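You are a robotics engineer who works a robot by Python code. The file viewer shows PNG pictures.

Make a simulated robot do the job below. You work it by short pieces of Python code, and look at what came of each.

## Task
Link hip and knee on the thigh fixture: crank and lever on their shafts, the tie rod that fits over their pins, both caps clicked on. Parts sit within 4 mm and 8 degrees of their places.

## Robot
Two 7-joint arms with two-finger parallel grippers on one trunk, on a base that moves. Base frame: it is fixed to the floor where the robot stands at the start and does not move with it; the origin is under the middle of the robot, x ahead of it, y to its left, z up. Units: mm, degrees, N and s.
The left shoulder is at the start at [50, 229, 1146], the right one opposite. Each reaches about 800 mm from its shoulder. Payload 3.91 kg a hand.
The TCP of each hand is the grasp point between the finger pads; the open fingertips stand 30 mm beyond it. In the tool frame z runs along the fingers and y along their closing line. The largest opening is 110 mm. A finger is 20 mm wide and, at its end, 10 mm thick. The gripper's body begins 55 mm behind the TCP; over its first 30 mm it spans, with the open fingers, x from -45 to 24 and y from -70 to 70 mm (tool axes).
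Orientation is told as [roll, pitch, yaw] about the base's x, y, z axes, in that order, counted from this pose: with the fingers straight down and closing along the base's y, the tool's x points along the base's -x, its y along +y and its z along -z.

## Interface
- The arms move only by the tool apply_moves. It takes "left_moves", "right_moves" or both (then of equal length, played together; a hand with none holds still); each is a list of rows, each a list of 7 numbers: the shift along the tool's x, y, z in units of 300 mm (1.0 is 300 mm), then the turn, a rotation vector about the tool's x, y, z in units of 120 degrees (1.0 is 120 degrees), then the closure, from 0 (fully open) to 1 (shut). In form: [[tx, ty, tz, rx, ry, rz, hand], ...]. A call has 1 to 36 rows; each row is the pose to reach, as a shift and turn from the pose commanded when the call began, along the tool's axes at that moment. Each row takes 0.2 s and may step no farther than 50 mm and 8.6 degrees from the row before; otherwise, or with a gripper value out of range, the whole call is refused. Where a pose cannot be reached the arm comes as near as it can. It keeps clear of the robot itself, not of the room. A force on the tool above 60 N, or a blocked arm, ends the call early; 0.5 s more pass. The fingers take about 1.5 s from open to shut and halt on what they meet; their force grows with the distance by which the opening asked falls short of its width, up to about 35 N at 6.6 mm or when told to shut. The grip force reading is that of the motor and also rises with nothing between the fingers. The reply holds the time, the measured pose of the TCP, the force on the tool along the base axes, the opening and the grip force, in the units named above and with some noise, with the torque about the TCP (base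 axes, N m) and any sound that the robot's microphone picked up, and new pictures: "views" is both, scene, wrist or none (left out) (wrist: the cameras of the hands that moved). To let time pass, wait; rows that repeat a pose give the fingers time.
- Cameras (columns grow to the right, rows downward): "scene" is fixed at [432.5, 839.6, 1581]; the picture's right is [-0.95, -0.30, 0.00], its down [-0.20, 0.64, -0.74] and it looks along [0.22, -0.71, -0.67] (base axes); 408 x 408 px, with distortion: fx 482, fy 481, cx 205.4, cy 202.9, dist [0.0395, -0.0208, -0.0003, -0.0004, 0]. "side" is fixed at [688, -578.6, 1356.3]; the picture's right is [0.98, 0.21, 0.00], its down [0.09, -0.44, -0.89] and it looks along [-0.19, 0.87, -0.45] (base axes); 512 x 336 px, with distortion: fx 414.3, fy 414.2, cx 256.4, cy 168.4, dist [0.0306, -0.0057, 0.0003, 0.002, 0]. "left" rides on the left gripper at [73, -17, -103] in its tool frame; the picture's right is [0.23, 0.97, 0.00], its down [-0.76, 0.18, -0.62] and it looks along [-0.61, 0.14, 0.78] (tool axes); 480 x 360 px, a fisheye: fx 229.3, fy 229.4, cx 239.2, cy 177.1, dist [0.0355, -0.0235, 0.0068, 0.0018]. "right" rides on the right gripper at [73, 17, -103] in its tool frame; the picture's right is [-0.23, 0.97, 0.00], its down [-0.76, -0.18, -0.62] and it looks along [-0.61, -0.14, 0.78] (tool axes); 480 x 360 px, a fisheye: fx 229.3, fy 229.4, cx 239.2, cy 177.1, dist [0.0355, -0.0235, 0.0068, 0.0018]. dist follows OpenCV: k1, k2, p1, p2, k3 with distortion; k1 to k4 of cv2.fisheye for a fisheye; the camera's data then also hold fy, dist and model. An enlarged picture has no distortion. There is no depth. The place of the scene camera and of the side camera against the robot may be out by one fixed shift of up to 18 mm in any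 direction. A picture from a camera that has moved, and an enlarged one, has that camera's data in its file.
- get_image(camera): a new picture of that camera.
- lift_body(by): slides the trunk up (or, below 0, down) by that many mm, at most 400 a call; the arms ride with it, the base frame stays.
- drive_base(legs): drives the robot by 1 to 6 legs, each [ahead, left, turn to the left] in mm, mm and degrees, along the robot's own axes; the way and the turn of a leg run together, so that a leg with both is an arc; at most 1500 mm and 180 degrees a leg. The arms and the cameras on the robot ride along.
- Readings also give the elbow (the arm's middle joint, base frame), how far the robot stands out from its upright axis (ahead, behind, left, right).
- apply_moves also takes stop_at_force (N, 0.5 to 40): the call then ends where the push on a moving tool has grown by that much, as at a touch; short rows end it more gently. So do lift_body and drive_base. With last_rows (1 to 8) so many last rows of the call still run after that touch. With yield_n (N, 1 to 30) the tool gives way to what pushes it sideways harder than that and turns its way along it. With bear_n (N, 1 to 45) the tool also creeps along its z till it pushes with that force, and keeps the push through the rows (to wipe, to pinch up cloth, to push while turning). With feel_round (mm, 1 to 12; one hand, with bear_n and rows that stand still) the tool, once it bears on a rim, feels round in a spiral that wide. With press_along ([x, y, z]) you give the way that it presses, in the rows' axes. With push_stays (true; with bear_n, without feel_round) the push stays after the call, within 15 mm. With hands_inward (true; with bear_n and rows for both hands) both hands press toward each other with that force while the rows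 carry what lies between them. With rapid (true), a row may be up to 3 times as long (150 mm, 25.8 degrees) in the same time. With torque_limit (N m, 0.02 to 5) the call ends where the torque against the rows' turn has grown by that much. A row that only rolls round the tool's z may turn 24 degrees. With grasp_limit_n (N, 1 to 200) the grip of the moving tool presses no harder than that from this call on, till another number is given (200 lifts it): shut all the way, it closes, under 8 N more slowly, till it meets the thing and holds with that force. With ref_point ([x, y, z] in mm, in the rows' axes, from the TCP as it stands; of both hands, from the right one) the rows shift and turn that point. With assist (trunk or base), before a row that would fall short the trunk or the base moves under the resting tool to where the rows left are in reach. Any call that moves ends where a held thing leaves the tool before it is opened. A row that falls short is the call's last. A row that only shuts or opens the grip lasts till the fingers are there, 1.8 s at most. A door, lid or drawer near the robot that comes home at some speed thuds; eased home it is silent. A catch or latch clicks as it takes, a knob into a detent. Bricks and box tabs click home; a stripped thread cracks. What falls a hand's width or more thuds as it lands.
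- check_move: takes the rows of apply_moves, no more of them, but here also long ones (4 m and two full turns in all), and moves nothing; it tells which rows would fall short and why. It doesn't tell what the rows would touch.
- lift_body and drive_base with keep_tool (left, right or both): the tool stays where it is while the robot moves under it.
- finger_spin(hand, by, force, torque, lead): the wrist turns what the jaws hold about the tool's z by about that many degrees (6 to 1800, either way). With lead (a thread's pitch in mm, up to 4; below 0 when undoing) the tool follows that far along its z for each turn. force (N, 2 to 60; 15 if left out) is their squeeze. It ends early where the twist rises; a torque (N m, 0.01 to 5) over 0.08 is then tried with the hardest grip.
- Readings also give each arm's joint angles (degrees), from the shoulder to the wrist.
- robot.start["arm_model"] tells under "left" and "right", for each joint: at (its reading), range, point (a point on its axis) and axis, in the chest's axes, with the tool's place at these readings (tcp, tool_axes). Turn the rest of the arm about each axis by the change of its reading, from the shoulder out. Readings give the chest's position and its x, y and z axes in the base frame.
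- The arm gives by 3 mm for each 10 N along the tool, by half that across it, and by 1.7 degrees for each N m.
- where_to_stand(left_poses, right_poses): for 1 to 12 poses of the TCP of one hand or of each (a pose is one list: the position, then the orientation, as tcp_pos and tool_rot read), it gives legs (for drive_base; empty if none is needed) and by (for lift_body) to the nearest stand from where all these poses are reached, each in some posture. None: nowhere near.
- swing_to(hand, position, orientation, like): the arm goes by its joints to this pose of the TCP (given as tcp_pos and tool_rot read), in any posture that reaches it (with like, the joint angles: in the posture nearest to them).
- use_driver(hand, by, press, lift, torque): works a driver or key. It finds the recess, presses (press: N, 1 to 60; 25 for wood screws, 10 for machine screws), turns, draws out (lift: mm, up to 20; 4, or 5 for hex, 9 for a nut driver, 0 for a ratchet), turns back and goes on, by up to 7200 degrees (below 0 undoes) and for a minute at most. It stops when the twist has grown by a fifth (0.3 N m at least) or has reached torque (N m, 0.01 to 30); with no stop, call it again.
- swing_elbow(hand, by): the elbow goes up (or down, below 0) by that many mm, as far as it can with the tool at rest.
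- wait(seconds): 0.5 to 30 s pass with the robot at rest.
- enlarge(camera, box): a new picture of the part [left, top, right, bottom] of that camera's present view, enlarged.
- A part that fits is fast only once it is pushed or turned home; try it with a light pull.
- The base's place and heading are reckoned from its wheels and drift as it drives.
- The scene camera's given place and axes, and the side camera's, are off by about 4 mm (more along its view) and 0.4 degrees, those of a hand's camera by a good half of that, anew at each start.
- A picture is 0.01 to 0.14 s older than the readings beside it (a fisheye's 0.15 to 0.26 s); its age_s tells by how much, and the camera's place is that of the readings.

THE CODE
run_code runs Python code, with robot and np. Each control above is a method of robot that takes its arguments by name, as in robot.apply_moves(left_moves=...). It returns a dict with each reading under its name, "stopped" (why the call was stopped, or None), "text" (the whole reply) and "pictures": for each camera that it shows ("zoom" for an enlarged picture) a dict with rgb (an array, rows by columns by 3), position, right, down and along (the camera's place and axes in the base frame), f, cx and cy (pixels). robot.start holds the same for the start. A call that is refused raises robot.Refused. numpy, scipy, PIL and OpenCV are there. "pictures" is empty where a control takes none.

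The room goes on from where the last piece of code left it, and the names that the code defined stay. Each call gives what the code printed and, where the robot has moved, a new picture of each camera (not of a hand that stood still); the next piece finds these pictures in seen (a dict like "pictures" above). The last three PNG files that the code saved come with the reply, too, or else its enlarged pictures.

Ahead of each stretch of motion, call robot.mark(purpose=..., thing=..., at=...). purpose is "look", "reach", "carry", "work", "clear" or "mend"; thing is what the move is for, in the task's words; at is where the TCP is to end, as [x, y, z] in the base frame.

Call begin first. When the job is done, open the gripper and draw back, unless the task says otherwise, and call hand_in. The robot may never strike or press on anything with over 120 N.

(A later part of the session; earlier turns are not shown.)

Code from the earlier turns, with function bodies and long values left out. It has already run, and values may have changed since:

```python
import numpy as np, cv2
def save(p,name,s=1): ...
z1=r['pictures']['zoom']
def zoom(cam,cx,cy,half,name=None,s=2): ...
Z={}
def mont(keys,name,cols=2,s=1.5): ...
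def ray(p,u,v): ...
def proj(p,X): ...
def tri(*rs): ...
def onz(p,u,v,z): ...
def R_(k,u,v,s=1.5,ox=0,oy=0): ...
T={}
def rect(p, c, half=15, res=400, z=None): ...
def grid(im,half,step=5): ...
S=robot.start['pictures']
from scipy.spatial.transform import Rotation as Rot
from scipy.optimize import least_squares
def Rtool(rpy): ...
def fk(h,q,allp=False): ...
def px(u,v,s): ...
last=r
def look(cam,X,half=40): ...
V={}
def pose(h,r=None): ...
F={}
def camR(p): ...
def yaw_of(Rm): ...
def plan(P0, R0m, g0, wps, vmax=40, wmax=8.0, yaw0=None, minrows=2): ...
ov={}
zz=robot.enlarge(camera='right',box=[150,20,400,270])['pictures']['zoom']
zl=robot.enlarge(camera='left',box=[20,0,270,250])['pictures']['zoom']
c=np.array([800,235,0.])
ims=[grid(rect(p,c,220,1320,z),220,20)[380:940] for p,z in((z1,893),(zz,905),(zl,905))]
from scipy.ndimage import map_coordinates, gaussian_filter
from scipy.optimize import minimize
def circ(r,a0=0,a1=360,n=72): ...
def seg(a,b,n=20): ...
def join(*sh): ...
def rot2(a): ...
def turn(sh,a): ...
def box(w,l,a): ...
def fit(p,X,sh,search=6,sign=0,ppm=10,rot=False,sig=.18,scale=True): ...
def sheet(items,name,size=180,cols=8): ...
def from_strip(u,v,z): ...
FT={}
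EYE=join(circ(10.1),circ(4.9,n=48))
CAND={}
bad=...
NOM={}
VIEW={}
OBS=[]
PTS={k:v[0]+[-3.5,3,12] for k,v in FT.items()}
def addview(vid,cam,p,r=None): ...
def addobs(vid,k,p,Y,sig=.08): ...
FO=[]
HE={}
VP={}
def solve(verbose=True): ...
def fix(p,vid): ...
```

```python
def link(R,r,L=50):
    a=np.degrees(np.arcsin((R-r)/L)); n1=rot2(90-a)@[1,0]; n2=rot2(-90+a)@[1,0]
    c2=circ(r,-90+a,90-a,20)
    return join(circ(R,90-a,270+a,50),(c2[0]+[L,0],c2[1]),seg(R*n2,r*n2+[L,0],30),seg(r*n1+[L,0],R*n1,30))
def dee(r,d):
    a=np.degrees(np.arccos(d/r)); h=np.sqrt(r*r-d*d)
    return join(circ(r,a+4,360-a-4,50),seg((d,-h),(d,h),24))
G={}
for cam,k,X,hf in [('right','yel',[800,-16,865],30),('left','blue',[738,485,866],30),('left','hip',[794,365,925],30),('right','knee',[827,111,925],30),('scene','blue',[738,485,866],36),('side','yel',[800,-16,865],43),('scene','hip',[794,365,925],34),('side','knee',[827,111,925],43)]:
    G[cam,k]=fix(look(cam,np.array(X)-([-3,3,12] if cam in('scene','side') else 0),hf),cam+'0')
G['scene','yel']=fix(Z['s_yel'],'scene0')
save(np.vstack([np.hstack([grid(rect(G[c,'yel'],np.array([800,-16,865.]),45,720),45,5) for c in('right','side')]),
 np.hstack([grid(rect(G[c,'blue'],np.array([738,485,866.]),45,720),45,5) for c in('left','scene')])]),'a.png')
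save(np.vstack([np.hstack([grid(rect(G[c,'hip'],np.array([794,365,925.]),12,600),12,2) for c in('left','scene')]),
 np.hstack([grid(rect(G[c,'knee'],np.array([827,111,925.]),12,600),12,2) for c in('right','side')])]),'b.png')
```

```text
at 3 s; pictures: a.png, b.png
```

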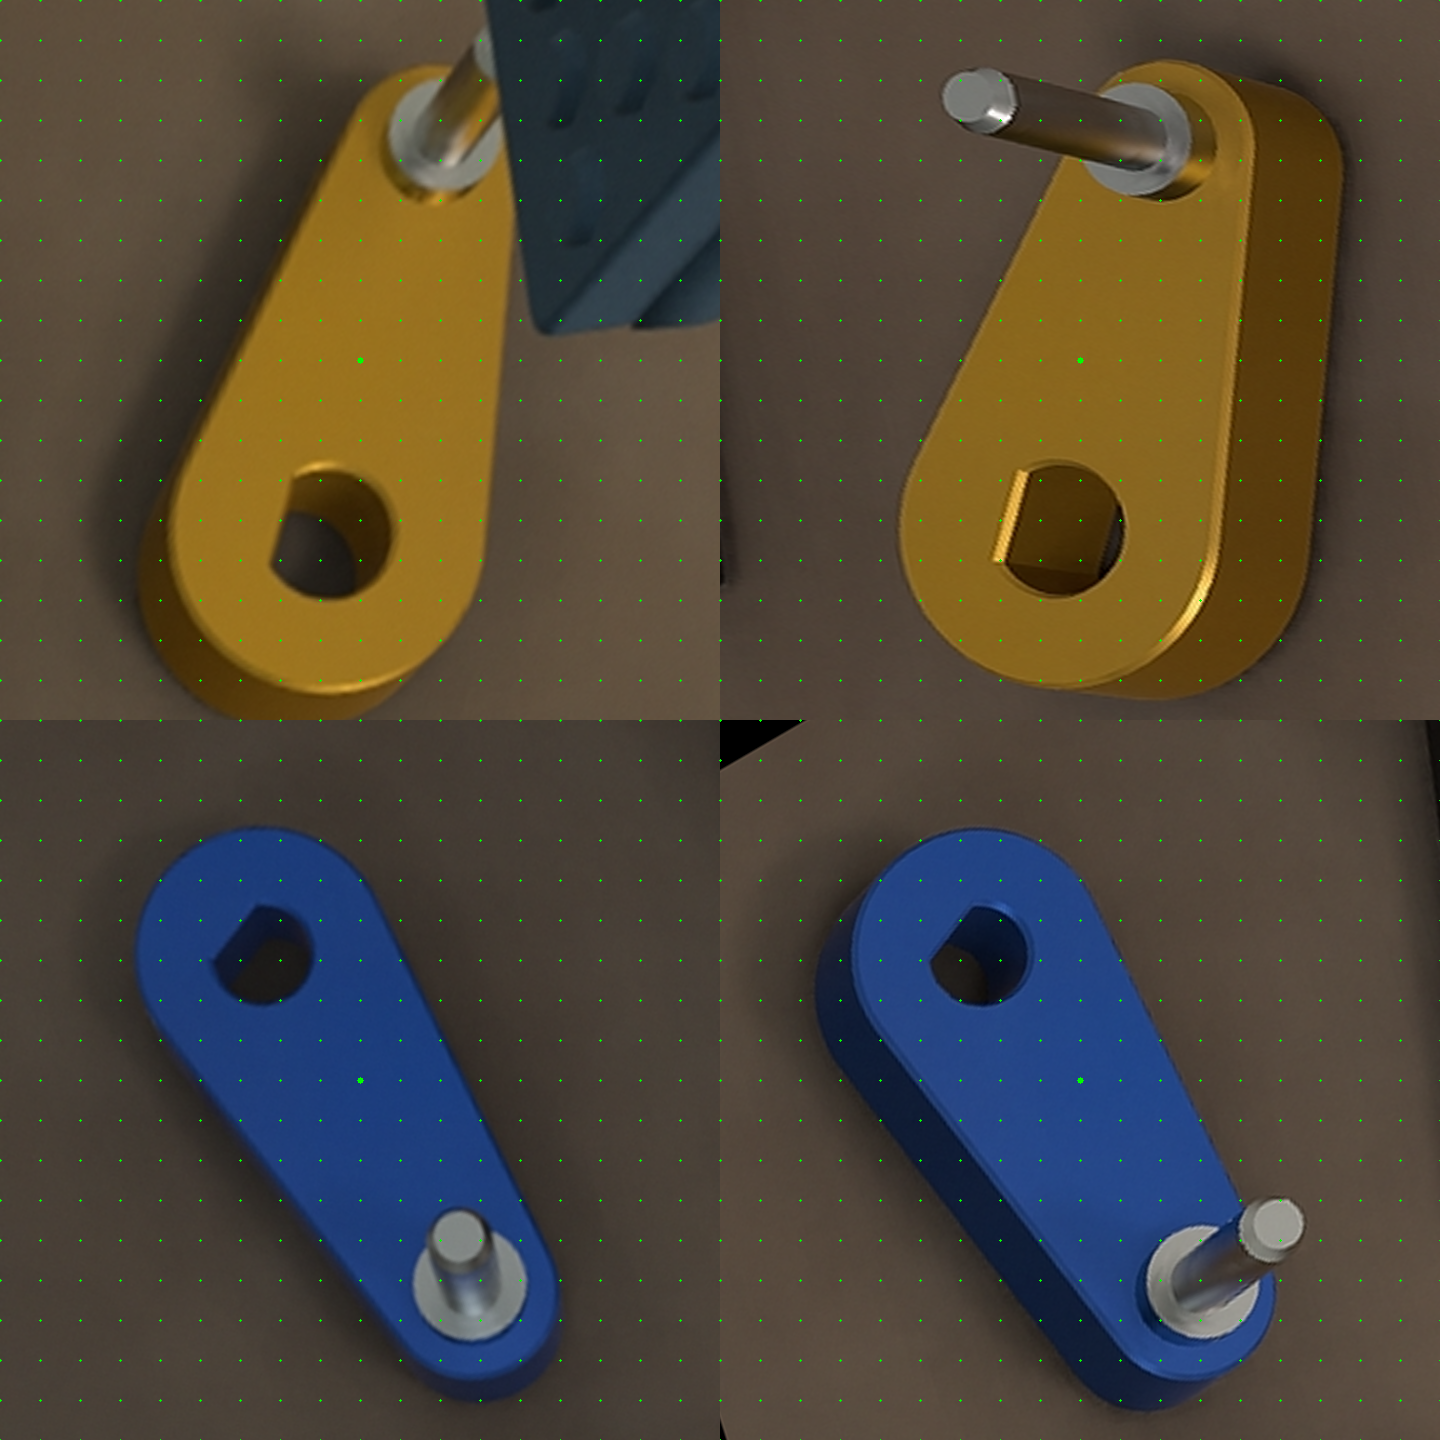

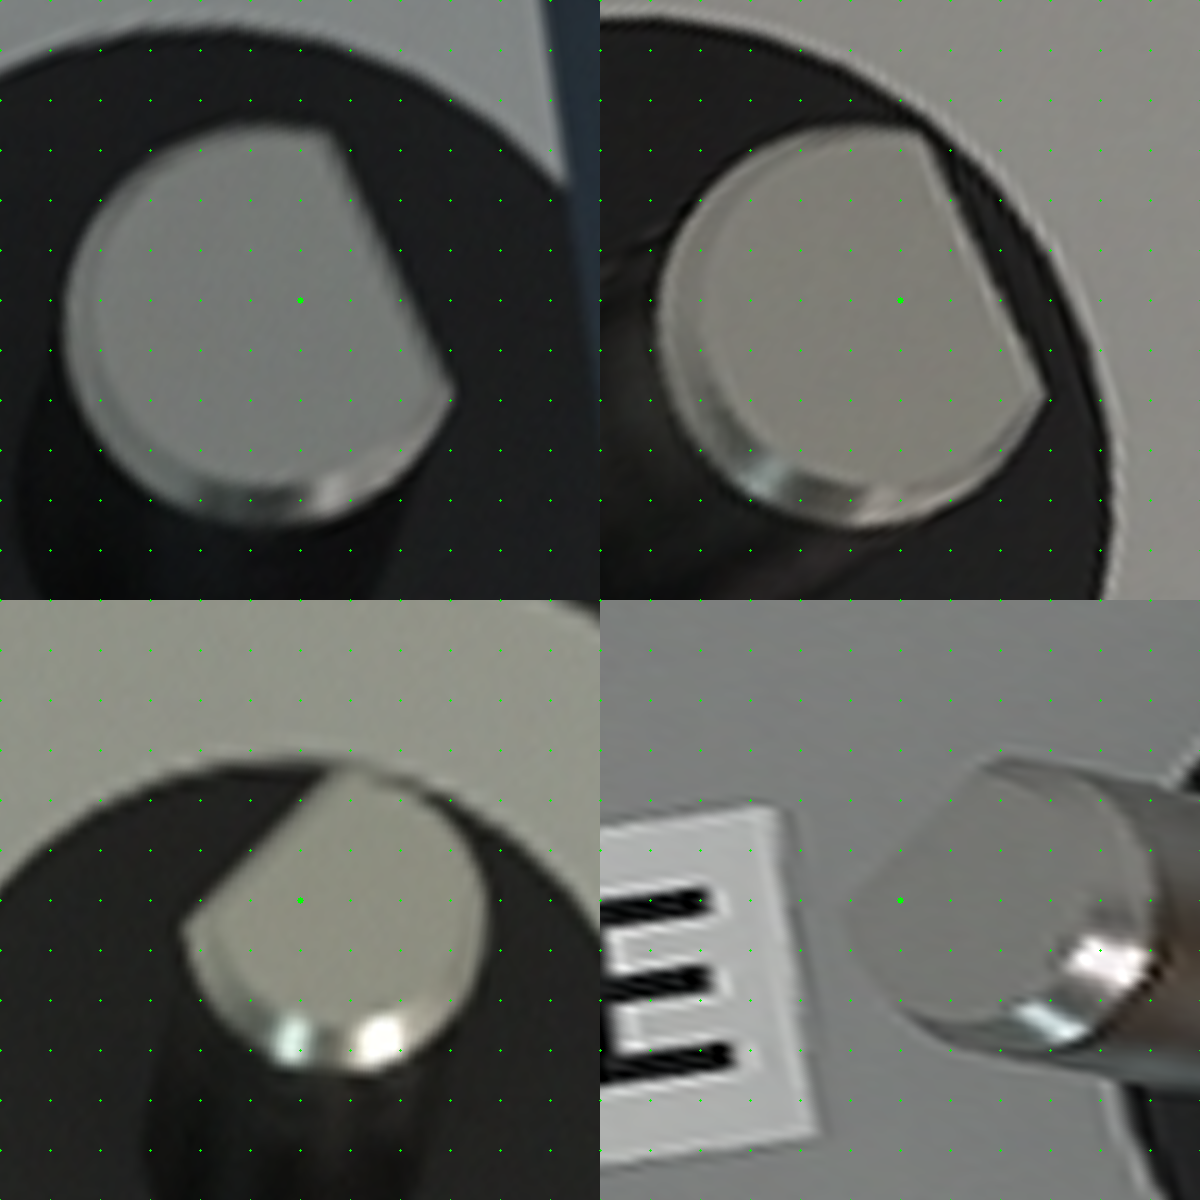

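```python
YAW={'right':8.3,'left':8.4}; OPEN={'right':110.,'left':110.}
def show(r,hs):
    print('t',r['time'],'stopped:',r['stopped'])
    for h in hs: print(h,r[h+'_tcp_pos'],r[h+'_tool_rot'],'F',r[h+'_force'],'T',r[h+'_wrist_torque'],'w',r[h+'_gripper_width'],r[h+'_gripper_force'],'q',r[h+'_joint angles'],'elb',r[h+'_elbow'])
    known=('time','left_','right_','trunk','robot x','stands','chest axes')
    print([l for l in r['text'].split('\n') if not l.startswith(known)])
def rows_for(h,wps,**kw):
    P,Rm=pose(h); return plan(P,Rm,OPEN[h],wps,yaw0=YAW[h],**kw)
def go(h,wps,vmax=40,wmax=8.,minrows=2,check=True,**kw):
    global last
    rows=rows_for(h,wps,vmax=vmax,wmax=wmax,minrows=minrows)
    if check:
        t=robot.check_move(**{h+'_moves':rows})['text']
        if 'every row' not in t: raise RuntimeError(t)
    r=robot.apply_moves(**{h+'_moves':rows},**kw); last={**last,**r}; YAW[h]=wps[-1][3]; OPEN[h]=wps[-1][4]; show(last,[h]); return r
robot.mark(purpose='reach',thing='crank',at=[778.6,-12.2,885])
r=go('right',[(740,20,1060,-125,80),(778.6,-12.2,935,-195.6,62)])
```

```text
t 8.8 stopped: None
right [775.9, -11.7, 935.1] [-0.1, 0.0, 164.4] F [-0.3, -0.9, 0.2] T [-0.01, -0.03, 0.0] w 63.1 0.0 q [108.6, 58.5, -116.4, 116.8, -86.0, 76.4, 79.4] elb [630.0, -261.4, 1194.1]
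["right joints allow a turn about the tool's z of: [90.0, -250.0]", 'chest position: [340.3, 181.5, 1147.0]']
at 9 s; pictures: scene, right, side
```

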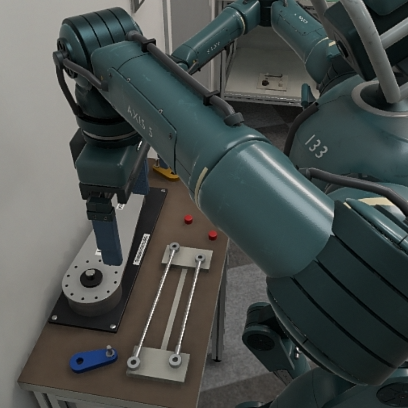

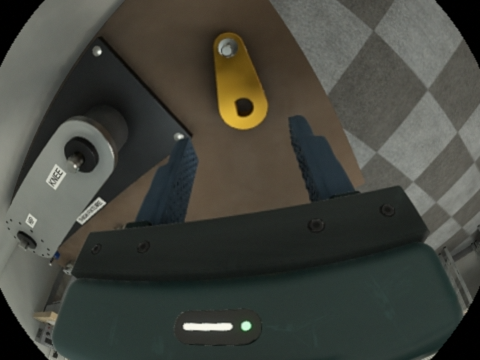

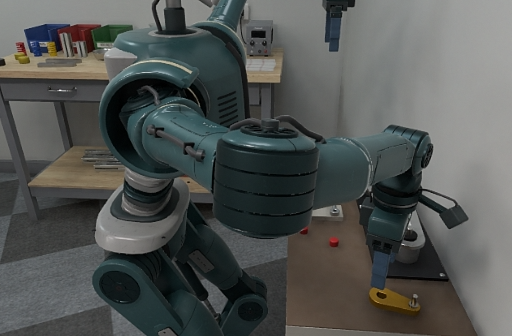

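```python
def newview(h,vid):
    p=robot.get_image(camera=h)['pictures'][h]; addview(vid,h,p)
    _,P,Rm=VIEW[vid]; VP[vid]=(P,Rm); CP[vid]=(P+Rm@HE[h][0],Rm@HE[h][1]); print(vid,P,yaw_of(Rm))
def lookv(h,vid,X,size):
    D=np.linalg.norm(np.array(X)-CP[vid][0]); return fix(look(h,X,float(np.clip(size/D*240,30,110))),vid)
def marks(h,vid,ks,search=5):
    it=[]
    for k in ks:
        _,sh,sg=FT[k]; p=lookv(h,vid,PTS[k],np.abs(sh[0]).max()+8)
        Y,s,_,im=fit(p,PTS[k],sh,search,sg); CAND[vid,k]=(h,p,Y); it.append(('%s %.3f'%(k,s),im)); print(k,Y-PTS[k])
    return it
def accept(vid,ks,sig=.08):
    for k in ks: addobs(vid,k,*CAND[vid,k][1:],sig)
newview('right','r1')
it=marks('right','r1',['pFR','pBR','Lknee','Lfix','Lhip'])
sheet(it,'a.png',240)
p=lookv('right','r1',[798,-17,865],50)
save(grid(rect(p,np.array([800,-16,864.5]),45,1080),45,5),'b.png')
```

```text
r1 [776.5  -11.27 935.1 ] [ -0.11   0.01 164.36]
pFR [ 3.08 -4.31  0.  ]
pBR [ 2.53 -4.96  0.  ]
Lknee [2.24 2.37 0.  ]
Lfix [3.28 3.37 0.  ]
Lhip [ 3.28 -0.23  0.  ]
at 9 s; pictures: a.png, b.png
```

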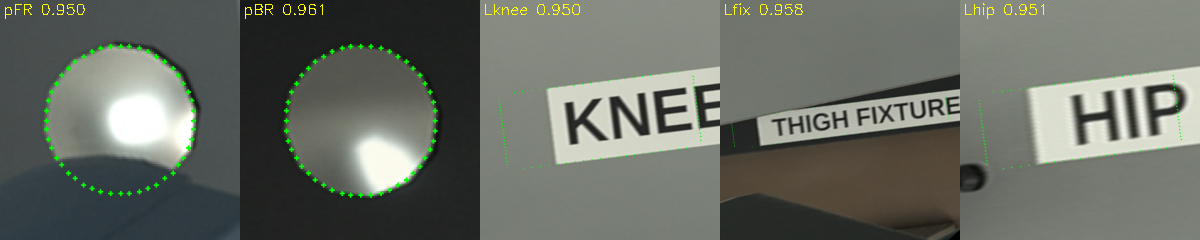

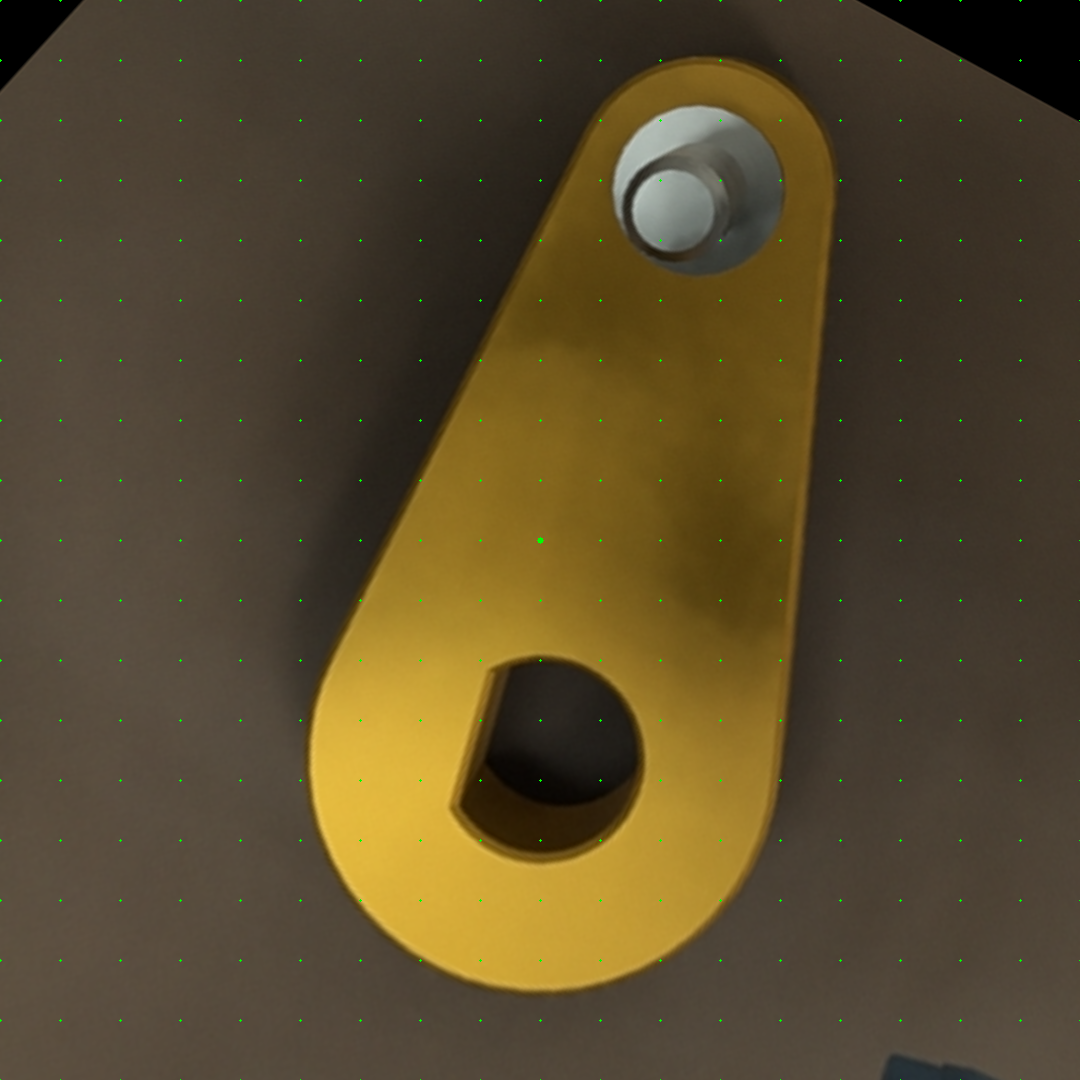

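```python
it=marks('right','r1',['pFR','pBR','Lknee','Lfix','Lhip'],search=14)
accept('r1',['pFR','pBR','Lknee','Lfix','Lhip'],.1)
YD=dee(8.6,6.1)
for vid,pp,X in(('r1',p,[782,-16,864.5]),('right0',G['right','yel'],[778.6,-12,864.5]),('side0',G['side','yel'],[778.6,-12,864.5]),('scene0',G['scene','yel'],[778.6,-12,864.5])):
    Y,s,a,im=fit(pp,np.array(X),turn(join(link(19.8,10.8),turn(YD,90)),-15.6),2,0,rot=True); print(vid,Y,s,a-15.6); it.append((vid,im)); addobs(vid,'yel0',pp,Y,.15)
    addobs(vid,'yel0b',pp,Y+np.r_[rot2(a-15.6)@[50*s,0],0],.2)
    Y,s,a,im=fit(pp,Y,turn(YD,90-15.6),1,0,rot=True); print('  D',Y,s,a-15.6)
sheet(it,'a.png',300,5)
solve()
```

```text
pFR [ 3.08 -4.31  0.  ]
pBR [ 2.53 -4.96  0.  ]
Lknee [ 3.35 -6.43  0.  ]
Lfix [ 4.59 -6.98  0.  ]
Lhip [ 4.42 -9.28  0.  ]
r1 [781.75 -16.38 864.5 ] 0.988319303297967 -15.9104000217735
  D [782.06 -16.37 864.5 ] 0.9479077418697686 -15.431230744033583
right0 [778.3  -12.15 864.5 ] 0.9952842603143423 -15.16089881592621
  D [778.43 -12.05 864.5 ] 0.9406092321648027 -14.780678487767782
side0 [778.71 -13.12 864.5 ] 1.002723745249676 -15.27573005907737
  D [779.02 -12.16 864.5 ] 1.019895764576537 -15.771137051921722
scene0 [778.45 -11.53 864.5 ] 0.9996084093976926 -15.114314088478345
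  D [779.15 -11.83 864.5 ] 0.9774828452908324 -14.8364708889773
cost 18.804362024055145 HE [ 0.22 -0.98  1.04  0.3  -0.16 -0.14 -0.18  0.4   1.42  0.15 -0.08  0.34 -0.09] 
sd [0.41 0.25 0.57 0.06 0.07 0.08 0.47 0.3  0.63 0.07 0.1  0.08 0.27]
scene0 [ 3.85 -5.11  3.36 -0.02  0.08  0.01]
side0 [ 1.46  2.81  7.98 -0.09  0.25  0.09]
right0 [-0.06 -0.57  0.12 -0.03 -0.01 -0.12]
left0 [ 0.07  0.19 -0.1  -0.01 -0.01 -0.02]
r1 [-0.02  0.25 -0.02  0.01  0.    0.16]
Lfix [758.81 234.5  857.88] [0.32 0.3  0.63]
Lhip [813.46 292.1  901.91] [0.37 0.33 0.64]
Lknee [830.2  162.94 901.93] [0.3  0.31 0.61]
b0 [839.4  371.25 902.16] [0.47 0.35 0.8 ]
b1 [822.51 330.52 902.08] [0.39 0.33 0.69]
b2 [801.41 321.85 902.1 ] [0.37 0.32 0.68]
b3 [778.88 324.87 901.93] [0.38 0.3  0.67]
b4 [752.11 359.69 901.82] [0.41 0.33 0.73]
b5 [768.94 400.62 902.19] [0.45 0.34 0.74]
b6 [812.69 406.19 902.03] [0.48 0.35 0.78]
pBL [841.03 433.05 858.4 ] [0.54 0.4  0.82]
pBR [889.05  63.47 858.19] [0.35 0.37 0.67]
pFL [734.73 419.12 858.09] [0.48 0.36 0.67]
pFR [782.84  49.69 858.13] [0.3  0.33 0.61]
rA1 [668.06 478.2  871.6 ] [0.53 0.39 0.66]
rA2 [692.88 219.   871.72] [0.3 0.3 0.6]
rB1 [605.51 453.87 871.58] [0.51 0.4  0.63]
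rB2 [634.45 231.45 871.56] [0.31 0.33 0.59]
yel0 [780.37 -15.22 860.9 ] [0.33 0.36 0.63]
yel0b [828.91 -28.6  860.85] [0.37 0.39 0.67]
[]
at 9 s; pictures: a.png
```

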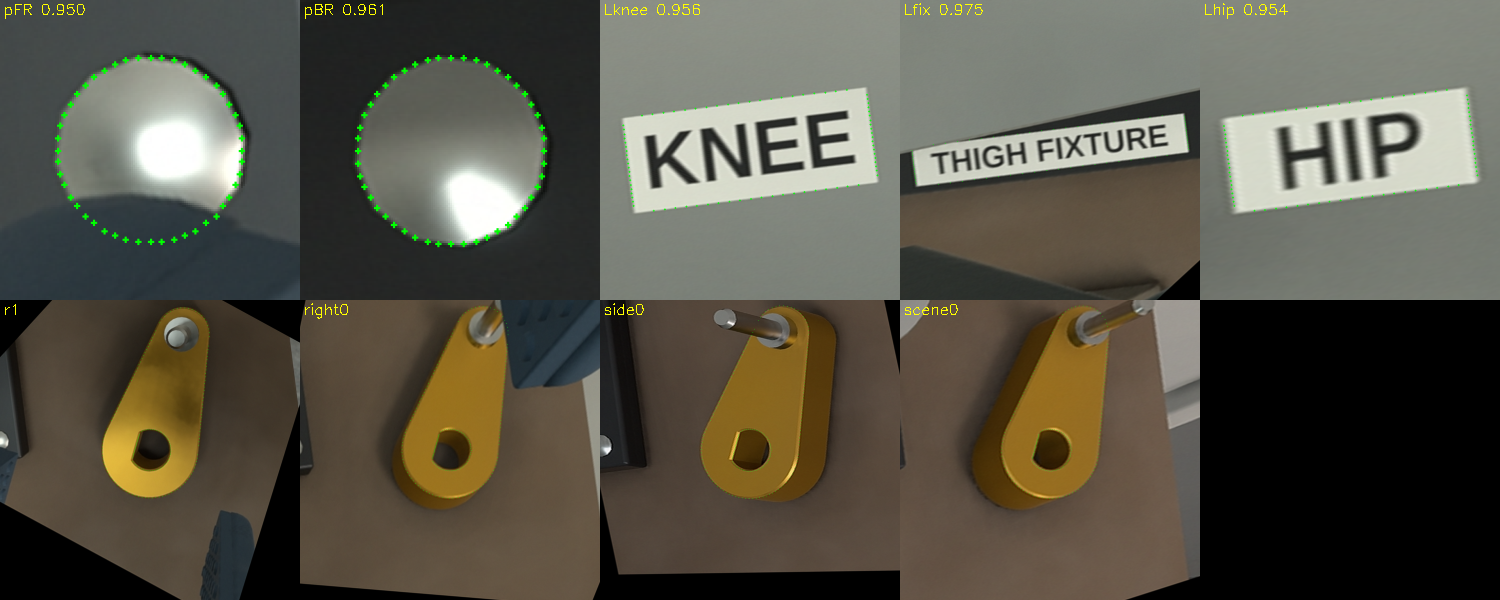

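```python
def usepose(h,vid):
    P,Rm=VP[vid]; last[h+'_tcp_pos']=list(P); last[h+'_tool_rot']=list(yaw_of(Rm))
def grip(h,w,**kw):
    global last
    r=robot.apply_moves(**{h+'_moves':[[0,0,0,0,0,0,float(1-w/110)]]},**kw); last={**last,**r}; OPEN[h]=w; show(last,[h]); return r
usepose('right','r1')
r=go('right',[(780.4,-15.2,905,-195.5,58),(780.4,-15.2,882,-195.5,56)],vmax=16)
newview('right','r2')
p=lookv('right','r2',[798,-20,861],50)
YL=join(link(19.8,10.8),turn(YD,90))
Y,s,a,im=fit(p,PTS['yel0'],turn(YL,-15.5),3,0,rot=True); print(Y,s,a-15.5)
P,Rm=VP['r2']; print('in tool',Rm.T@(Y-P))
save(p,'a.png',1.5); save(look('side',[781,-16,855],43),'b.png',2)
```

```text
t 10.5 stopped: None
right [783.4, -14.6, 881.5] [0.0, -0.1, 164.3] F [0.3, -0.4, 0.0] T [0.0, -0.01, 0.0] w 55.6 0.0 q [102.5, 56.6, -120.1, 113.4, -91.3, 69.3, 79.2] elb [642.1, -256.6, 1177.0]
["right joints allow a turn about the tool's z of: [90.0, -250.0]", 'chest position: [341.3, 182.7, 1146.2]']
r2 [783.93 -14.82 881.11] [  0.02  -0.1  164.28]
[780.38 -15.32 860.9 ] 1.0156938974139182 -15.140015279858186
in tool [-3.25  1.43 20.22]
at 10 s; pictures: scene, right, side, a.png, b.png
```

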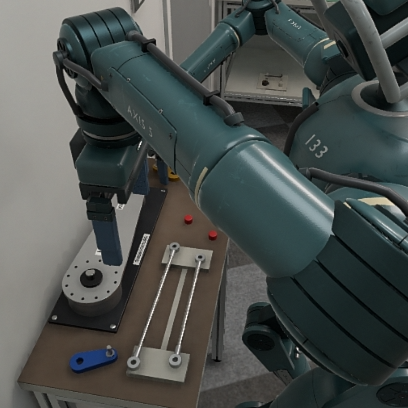

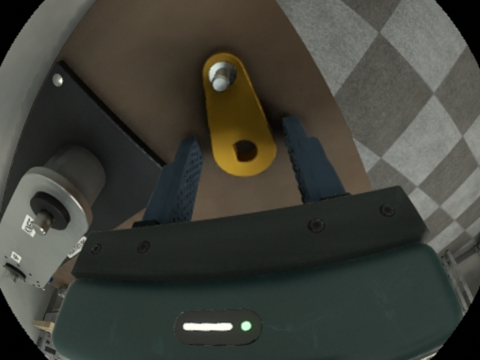

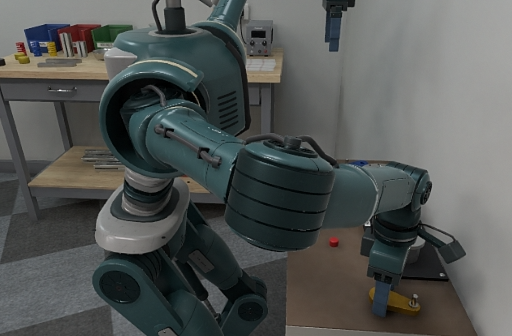

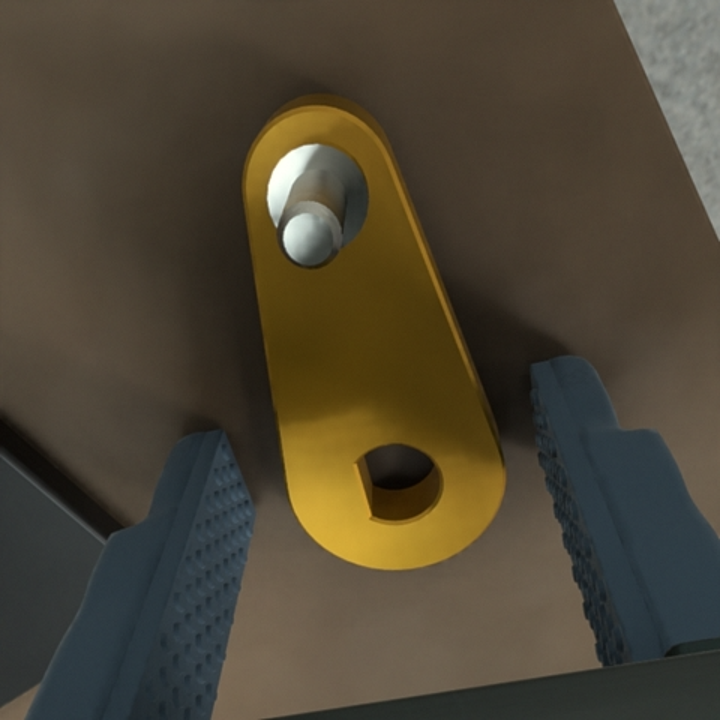

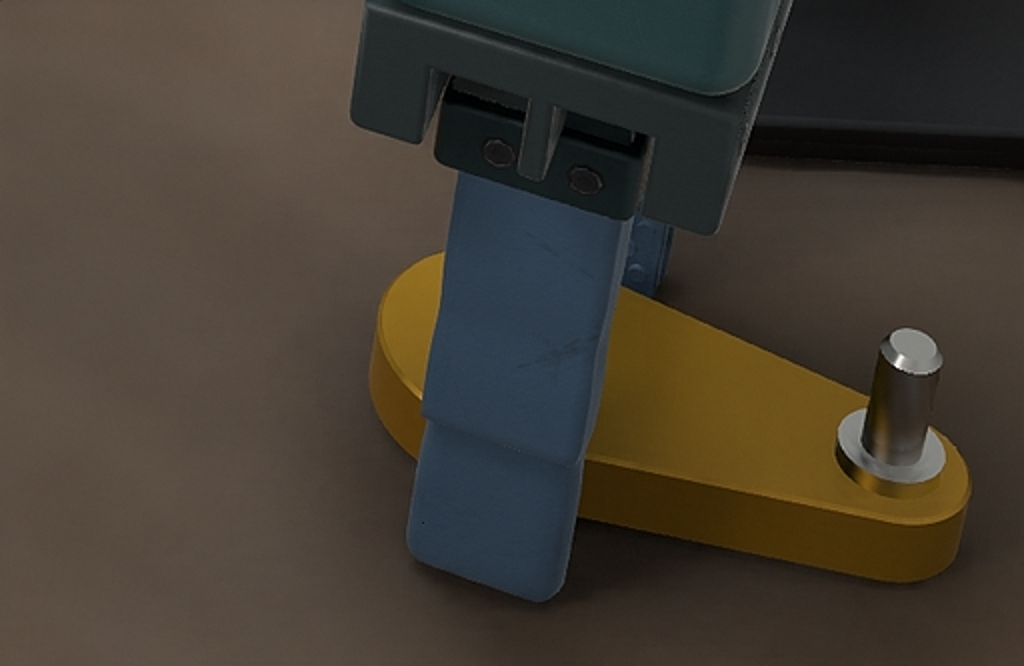

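```python
def raw(h,rows,**kw):
    global last
    rr=[[a[0]/300,a[1]/300,a[2]/300,a[3]/120,a[4]/120,a[5]/120,float(1-a[6]/110)] for a in rows]
    r=robot.apply_moves(**{h+'_moves':[[float(x) for x in q] for q in rr]},**kw); last={**last,**r}; OPEN[h]=rows[-1][6]; show(last,[h]); return r
r=raw('right',[[-2,1.3,0,0,0,0,50],[-2,1.3,0,0,0,0,0]])
newview('right','r3')
p=lookv('right','r3',[798,-20,861],50)
Y,s,a,im=fit(p,PTS['yel0']+[0,0,.8],turn(YL,-15.5),3,0,rot=True); print(Y,s,a-15.5)
P,Rm=VP['r3']; print('in tool',Rm.T@(Y-P), a-15.5-yaw_of(Rm)[2])
save(im,'a.png',1); save(look('side',[781,-16,855],43),'b.png',2); p_r3=p
```

```text
t 11.5 stopped: None
right [779.7, -15.8, 881.0] [0.0, 0.0, 164.3] F [0.1, 0.0, 0.5] T [-0.02, 0.02, 0.03] w 39.3 35.4 q [102.7, 57.1, -120.1, 114.0, -91.6, 69.5, 79.4] elb [639.4, -259.8, 1179.2]
["right joints allow a turn about the tool's z of: [90.0, -250.0]", 'chest position: [341.4, 182.7, 1146.2]']
r3 [780.8  -16.02 881.53] [  0.01   0.01 164.25]
[779.04 -15.56 861.7 ] 1.0024200473152787 -14.098006801634622
in tool [-1.82  0.03 19.83] -178.34953269199602
at 12 s; pictures: scene, right, side, a.png, b.png
```

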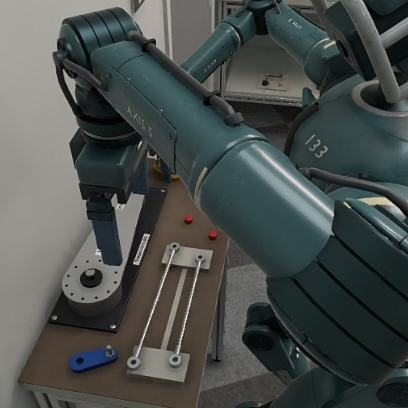

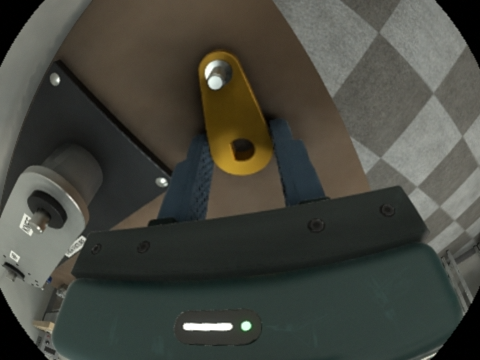

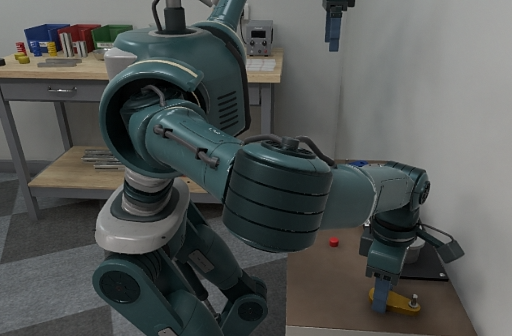

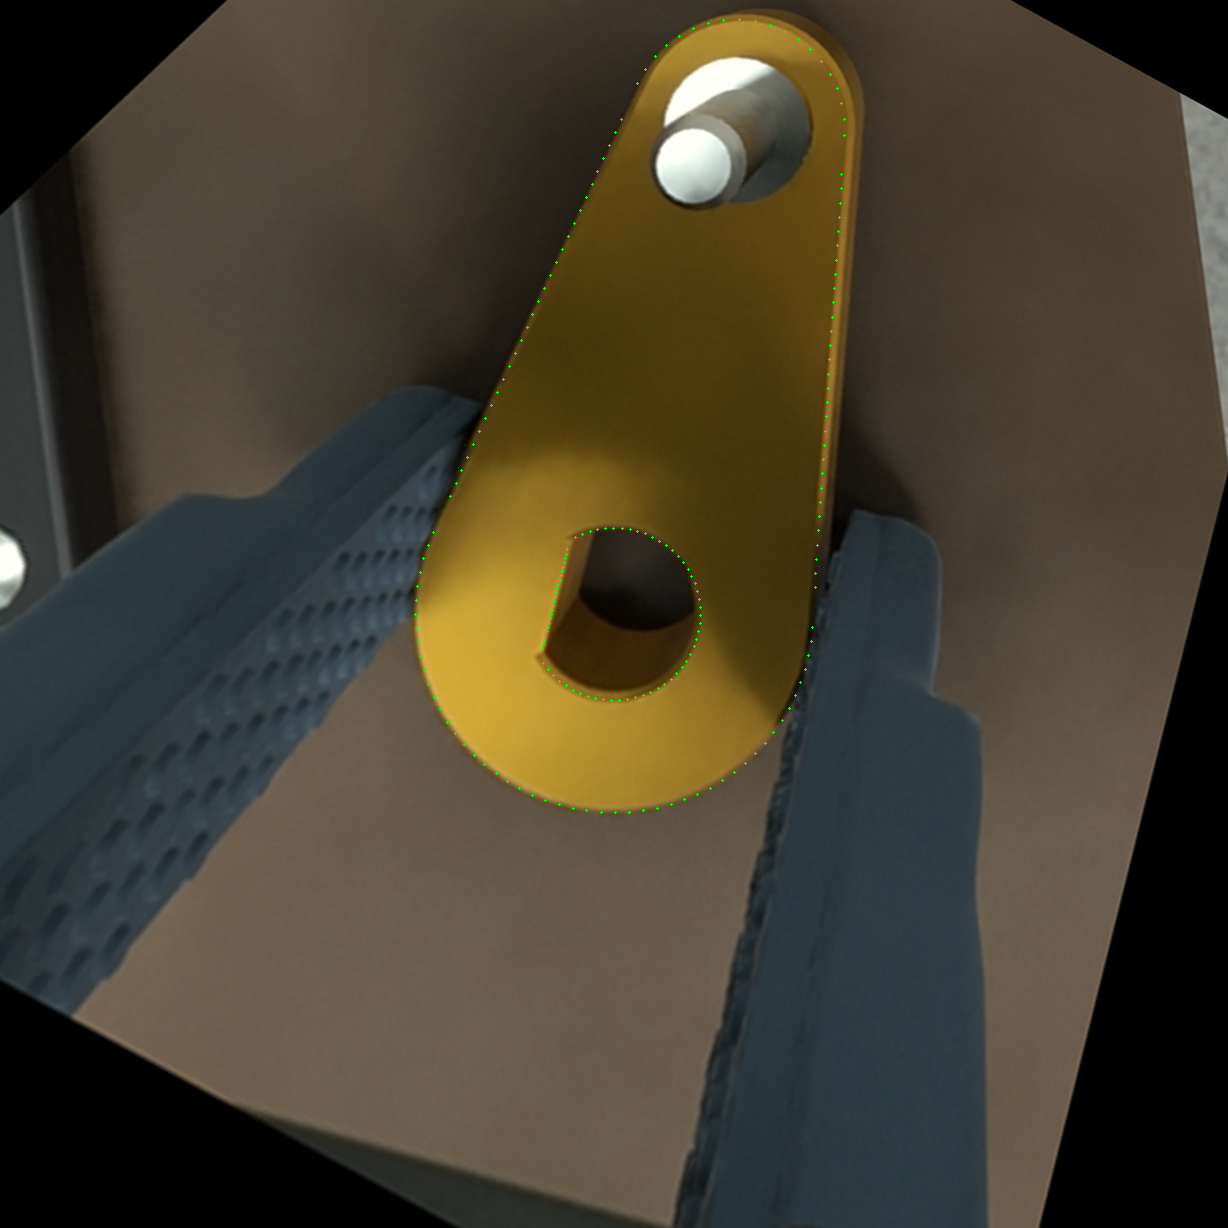

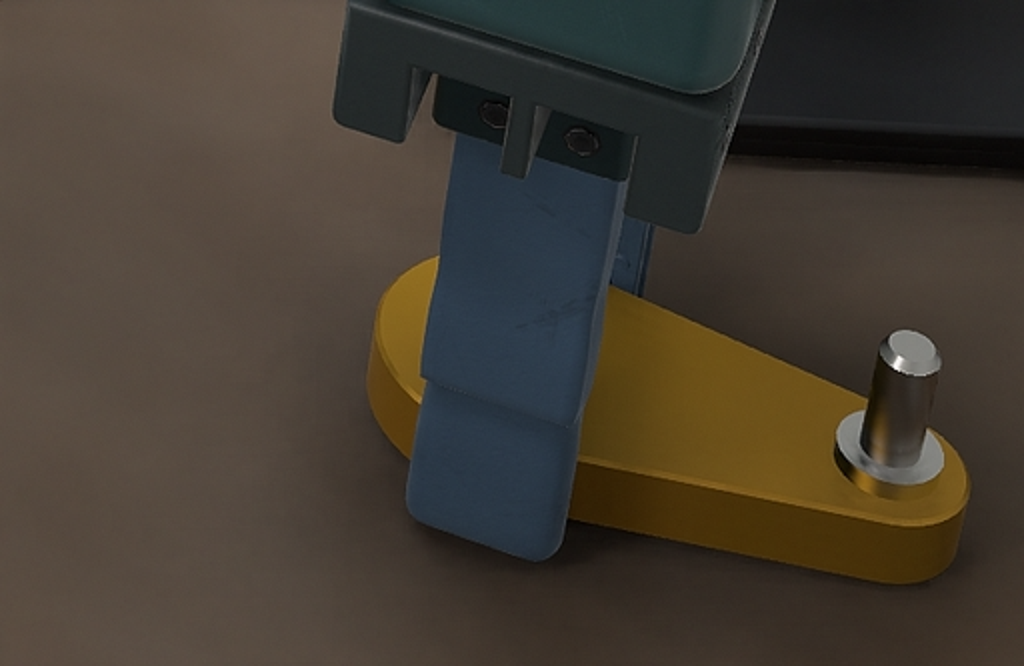

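```python
it=[]
G['scene','knee']=Z['s_knee']; G['side','hip']=Z['d_blue']; G['left','knee']=V['left','knee']
for k,X0,rr,dd,ang,rb,cams in(('hip',[795.7,365.5],7.9,5.6,-64.5,20,('left','scene')),('knee',[829.8,107.5],5.95,4.1,45.9,15.5,('right','left','scene'))):
    for c in cams:
        pp=fix(G[c,k],c+'0')
        Y,s,a,im=fit(pp,np.array([*X0,920.5]),turn(dee(rr,dd),ang),2,0,rot=True,ppm=16); print(k,c,Y,s,a+ang); it.append((k+c,im)); CAND[c+'0',k]=(c,pp,Y)
    for c in cams+('side',):
        pp=fix(G[c,k],c+'0'); d=np.array(X0)-pp['position'][:2]; aa=np.degrees(np.arctan2(d[1],d[0]))
        Y,s,a,im=fit(pp,np.array([*X0,907.5]),circ(rb,aa-95,aa+95),2,1); print('  boss',c,Y,s*rb); it.append(('boss'+c,im))
sheet(it,'a.png',260,6)
```

```text
hip left [795.88 365.62 920.5 ] 1.032205433458857 -64.44786960357179
hip scene [795.89 365.33 920.5 ] 1.0267705080877865 -64.55237907140874
  boss left [796.11 365.83 907.5 ] 19.556244771334242
  boss scene [795.7  365.59 907.5 ] 19.874141657498903
  boss side [795.75 365.51 907.5 ] 19.83359887178478
knee right [829.48 107.32 920.5 ] 1.0333951728905666 45.00144369775695
knee left [829.43 107.23 920.5 ] 1.0408057780052715 45.58373358130691
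knee scene [829.42 107.12 920.5 ] 1.0442476501622981 47.353605231192034
  boss right [829.31 107.26 907.5 ] 15.824986436300653
  boss left [829.21 107.36 907.5 ] 15.813964816646136
  boss scene [829.08 107.54 907.5 ] 15.89512838313976
  boss side [829.24 106.95 907.5 ] 15.911772620006253
at 12 s; pictures: a.png
```

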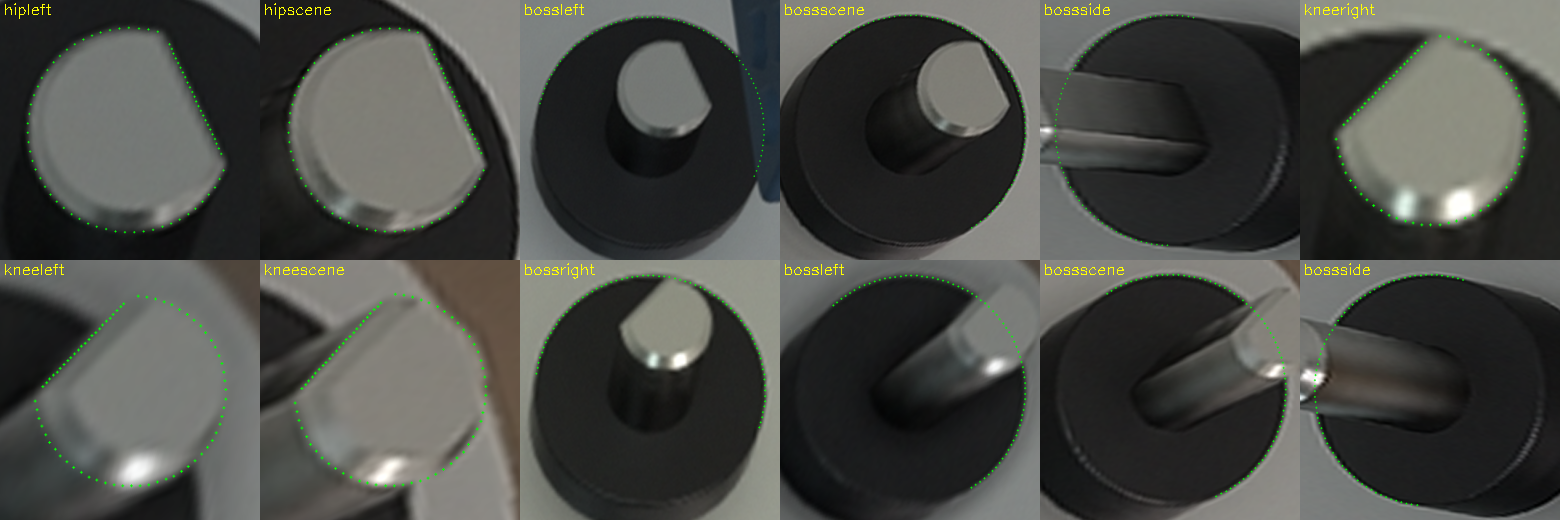

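```python
for k,cs in(('hip',('left','scene')),('knee',('right','left','scene'))):
    for c in cs: accept(c+'0',[k],.1)
solve(False)
last['right_tcp_pos']=[780.8,-15.8,881.3]; last['right_tool_rot']=[0,0,164.35]
wps=[(780,-14,925,-192,0),(748,130,985,-95,0),(755,310,982,5,0),(788,360,974,24.1,0),(794.25,364.8,962,24.1,0)]
rows=rows_for('right',wps,wmax=8.3); print(len(rows)); print(robot.check_move(right_moves=rows)['text'])
robot.mark(purpose='carry',thing='crank',at=[794.3,364.8,939])
r=go('right',wps,wmax=8.3)
```

```text
30
every row is in reach
t 18.0 stopped: None
right [793.1, 363.8, 963.2] [0.1, -0.1, 23.9] F [-0.1, -0.9, -0.6] T [0.02, -0.06, -0.02] w 39.3 35.2 q [95.4, -9.2, -96.7, 61.2, -81.6, 85.7, -125.7] elb [713.8, 74.2, 1170.9]
["right joints allow a turn about the tool's z of: [300.0, -40.0]", 'chest position: [341.3, 182.0, 1145.9]']
at 18 s; pictures: scene, right, side
```

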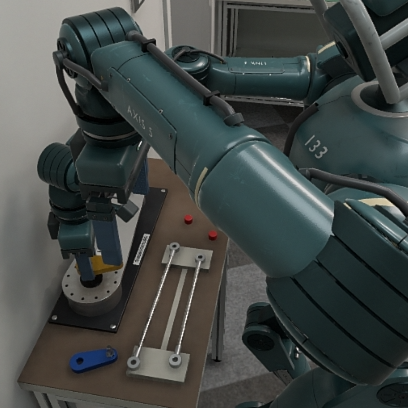

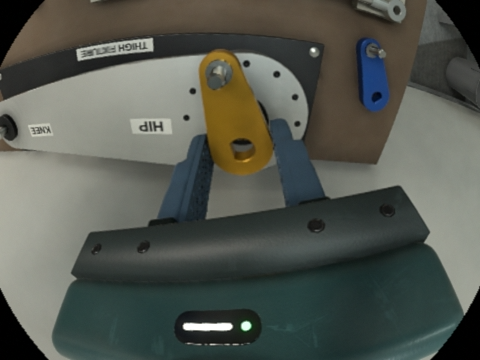

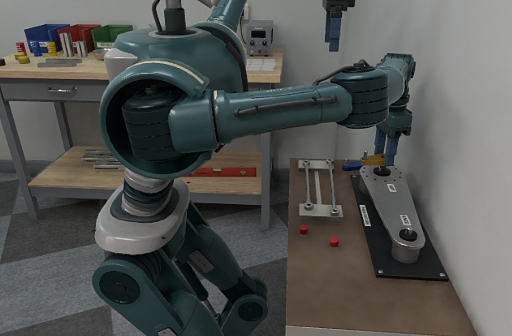

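```python
newview('right','r4')
ks=['Lhip','Lknee','Lfix','b2','b3','b5','pFL']
it=marks('right','r4',ks,search=7)
accept('r4',ks,.06); solve()
def inhand(h,vid,shape,z,x0=0,ang=180,size=50,cx=18,search=3):
    P,Rm=VP[vid]; p=lookv(h,vid,P+Rm@[cx,0,z],size); y=yaw_of(Rm)[2]
    Y,s,a,im=fit(p,P+Rm@[x0,0,z],turn(shape,y+ang),search,0,rot=True)
    print('held',Y,'scale',s,'dir',y+ang+a,'in tool',Rm.T@(Y-P),a); return p,Y,y+ang+a,im
p,Y,a,im=inhand('right','r4',YL,19.8,-1.8)
print('hole->shaft',PTS['hip']-Y)
sheet(it,'a.png',200); save(im,'b.png')
save(np.hstack([cv2.resize(look('side',[797,362,920],43)['rgb'],(940,612)),cv2.resize(look('scene',[797,366,920],34)['rgb'],(612,612))]),'c.png')
```

```text
r4 [793.61 363.17 962.94] [ 0.19 -0.11 23.76]
Lhip [-2.8  -0.46  0.  ]
Lknee [-2.34 -3.15  0.  ]
Lfix [-2.1  -0.05  0.  ]
b2 [-2.64 -0.74  0.  ]
b3 [-2.4  -0.78  0.  ]
b5 [-2.4  -1.55  0.  ]
pFL [-2.05 -1.33  0.  ]
cost 106.41557012722029 HE [-1.   -1.55  1.8   0.17  0.06 -0.22 -1.1   0.58  2.32  0.2   0.08  0.3  -0.56] 
sd [0.4  0.24 0.58 0.07 0.07 0.08 0.46 0.29 0.63 0.08 0.1  0.08 0.26]
scene0 [ 5.09 -4.27  1.92 -0.13  0.26  0.06]
side0 [ 2.27  4.62  7.63 -0.2   0.33  0.14]
right0 [-0.18 -0.57  0.05 -0.19 -0.06 -0.12]
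left0 [-0.21  0.01 -0.34 -0.02  0.01 -0.01]
r1 [-0.17  0.16  0.04  0.03  0.01  0.06]
r2 [-0. -0. -0.  0. -0.  0.]
r3 [ 0.  0.  0.  0.  0. -0.]
r4 [1.21 0.28 0.21 0.09 0.16 0.05]
Lfix [758.33 234.23 856.33] [0.31 0.25 0.62]
Lhip [812.8  292.   900.26] [0.35 0.24 0.62]
Lknee [829.44 162.7  901.02] [0.3  0.26 0.61]
b0 [838.98 370.94 900.09] [0.45 0.28 0.73]
b1 [821.99 330.31 900.29] [0.38 0.25 0.66]
b2 [800.89 321.58 900.38] [0.36 0.24 0.65]
b3 [778.39 324.53 900.38] [0.36 0.23 0.65]
b4 [751.66 359.3  900.03] [0.4  0.27 0.68]
b5 [768.58 400.12 899.95] [0.42 0.26 0.64]
b6 [812.23 405.88 899.99] [0.46 0.28 0.71]
hip [795.21 365.4  919.12] [0.43 0.28 0.73]
knee [828.93 107.29 919.46] [0.3  0.29 0.66]
pBL [840.39 432.71 856.26] [0.52 0.31 0.74]
pBR [888.31  63.57 857.15] [0.34 0.32 0.67]
pFL [733.98 418.74 856.45] [0.45 0.29 0.63]
pFR [782.27  49.62 857.31] [0.3  0.29 0.62]
rA1 [667.34 477.79 869.99] [0.5  0.34 0.62]
rA2 [692.35 218.62 870.63] [0.29 0.27 0.59]
rB1 [604.81 453.4  870.15] [0.48 0.36 0.61]
rB2 [633.94 230.98 870.57] [0.3  0.3  0.59]
yel0 [779.84 -15.16 860.26] [0.33 0.33 0.64]
yel0b [828.3  -28.45 860.12] [0.36 0.36 0.68]
[('left0', 'Lknee', 0.29), ('left0', 'Lfix', 0.23), ('r4', 'Lknee', 1.07), ('r4', 'Lfix', 0.4)]
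held [796.56 364.24 943.35] scale 0.9961596436498243 dir 205.2230940572494 in tool [-1.91 -0.1  19.8 ] 1.4131805569381444
hole->shaft [ -1.36   1.16 -24.23]
at 18 s; pictures: a.png, b.png, c.png
```

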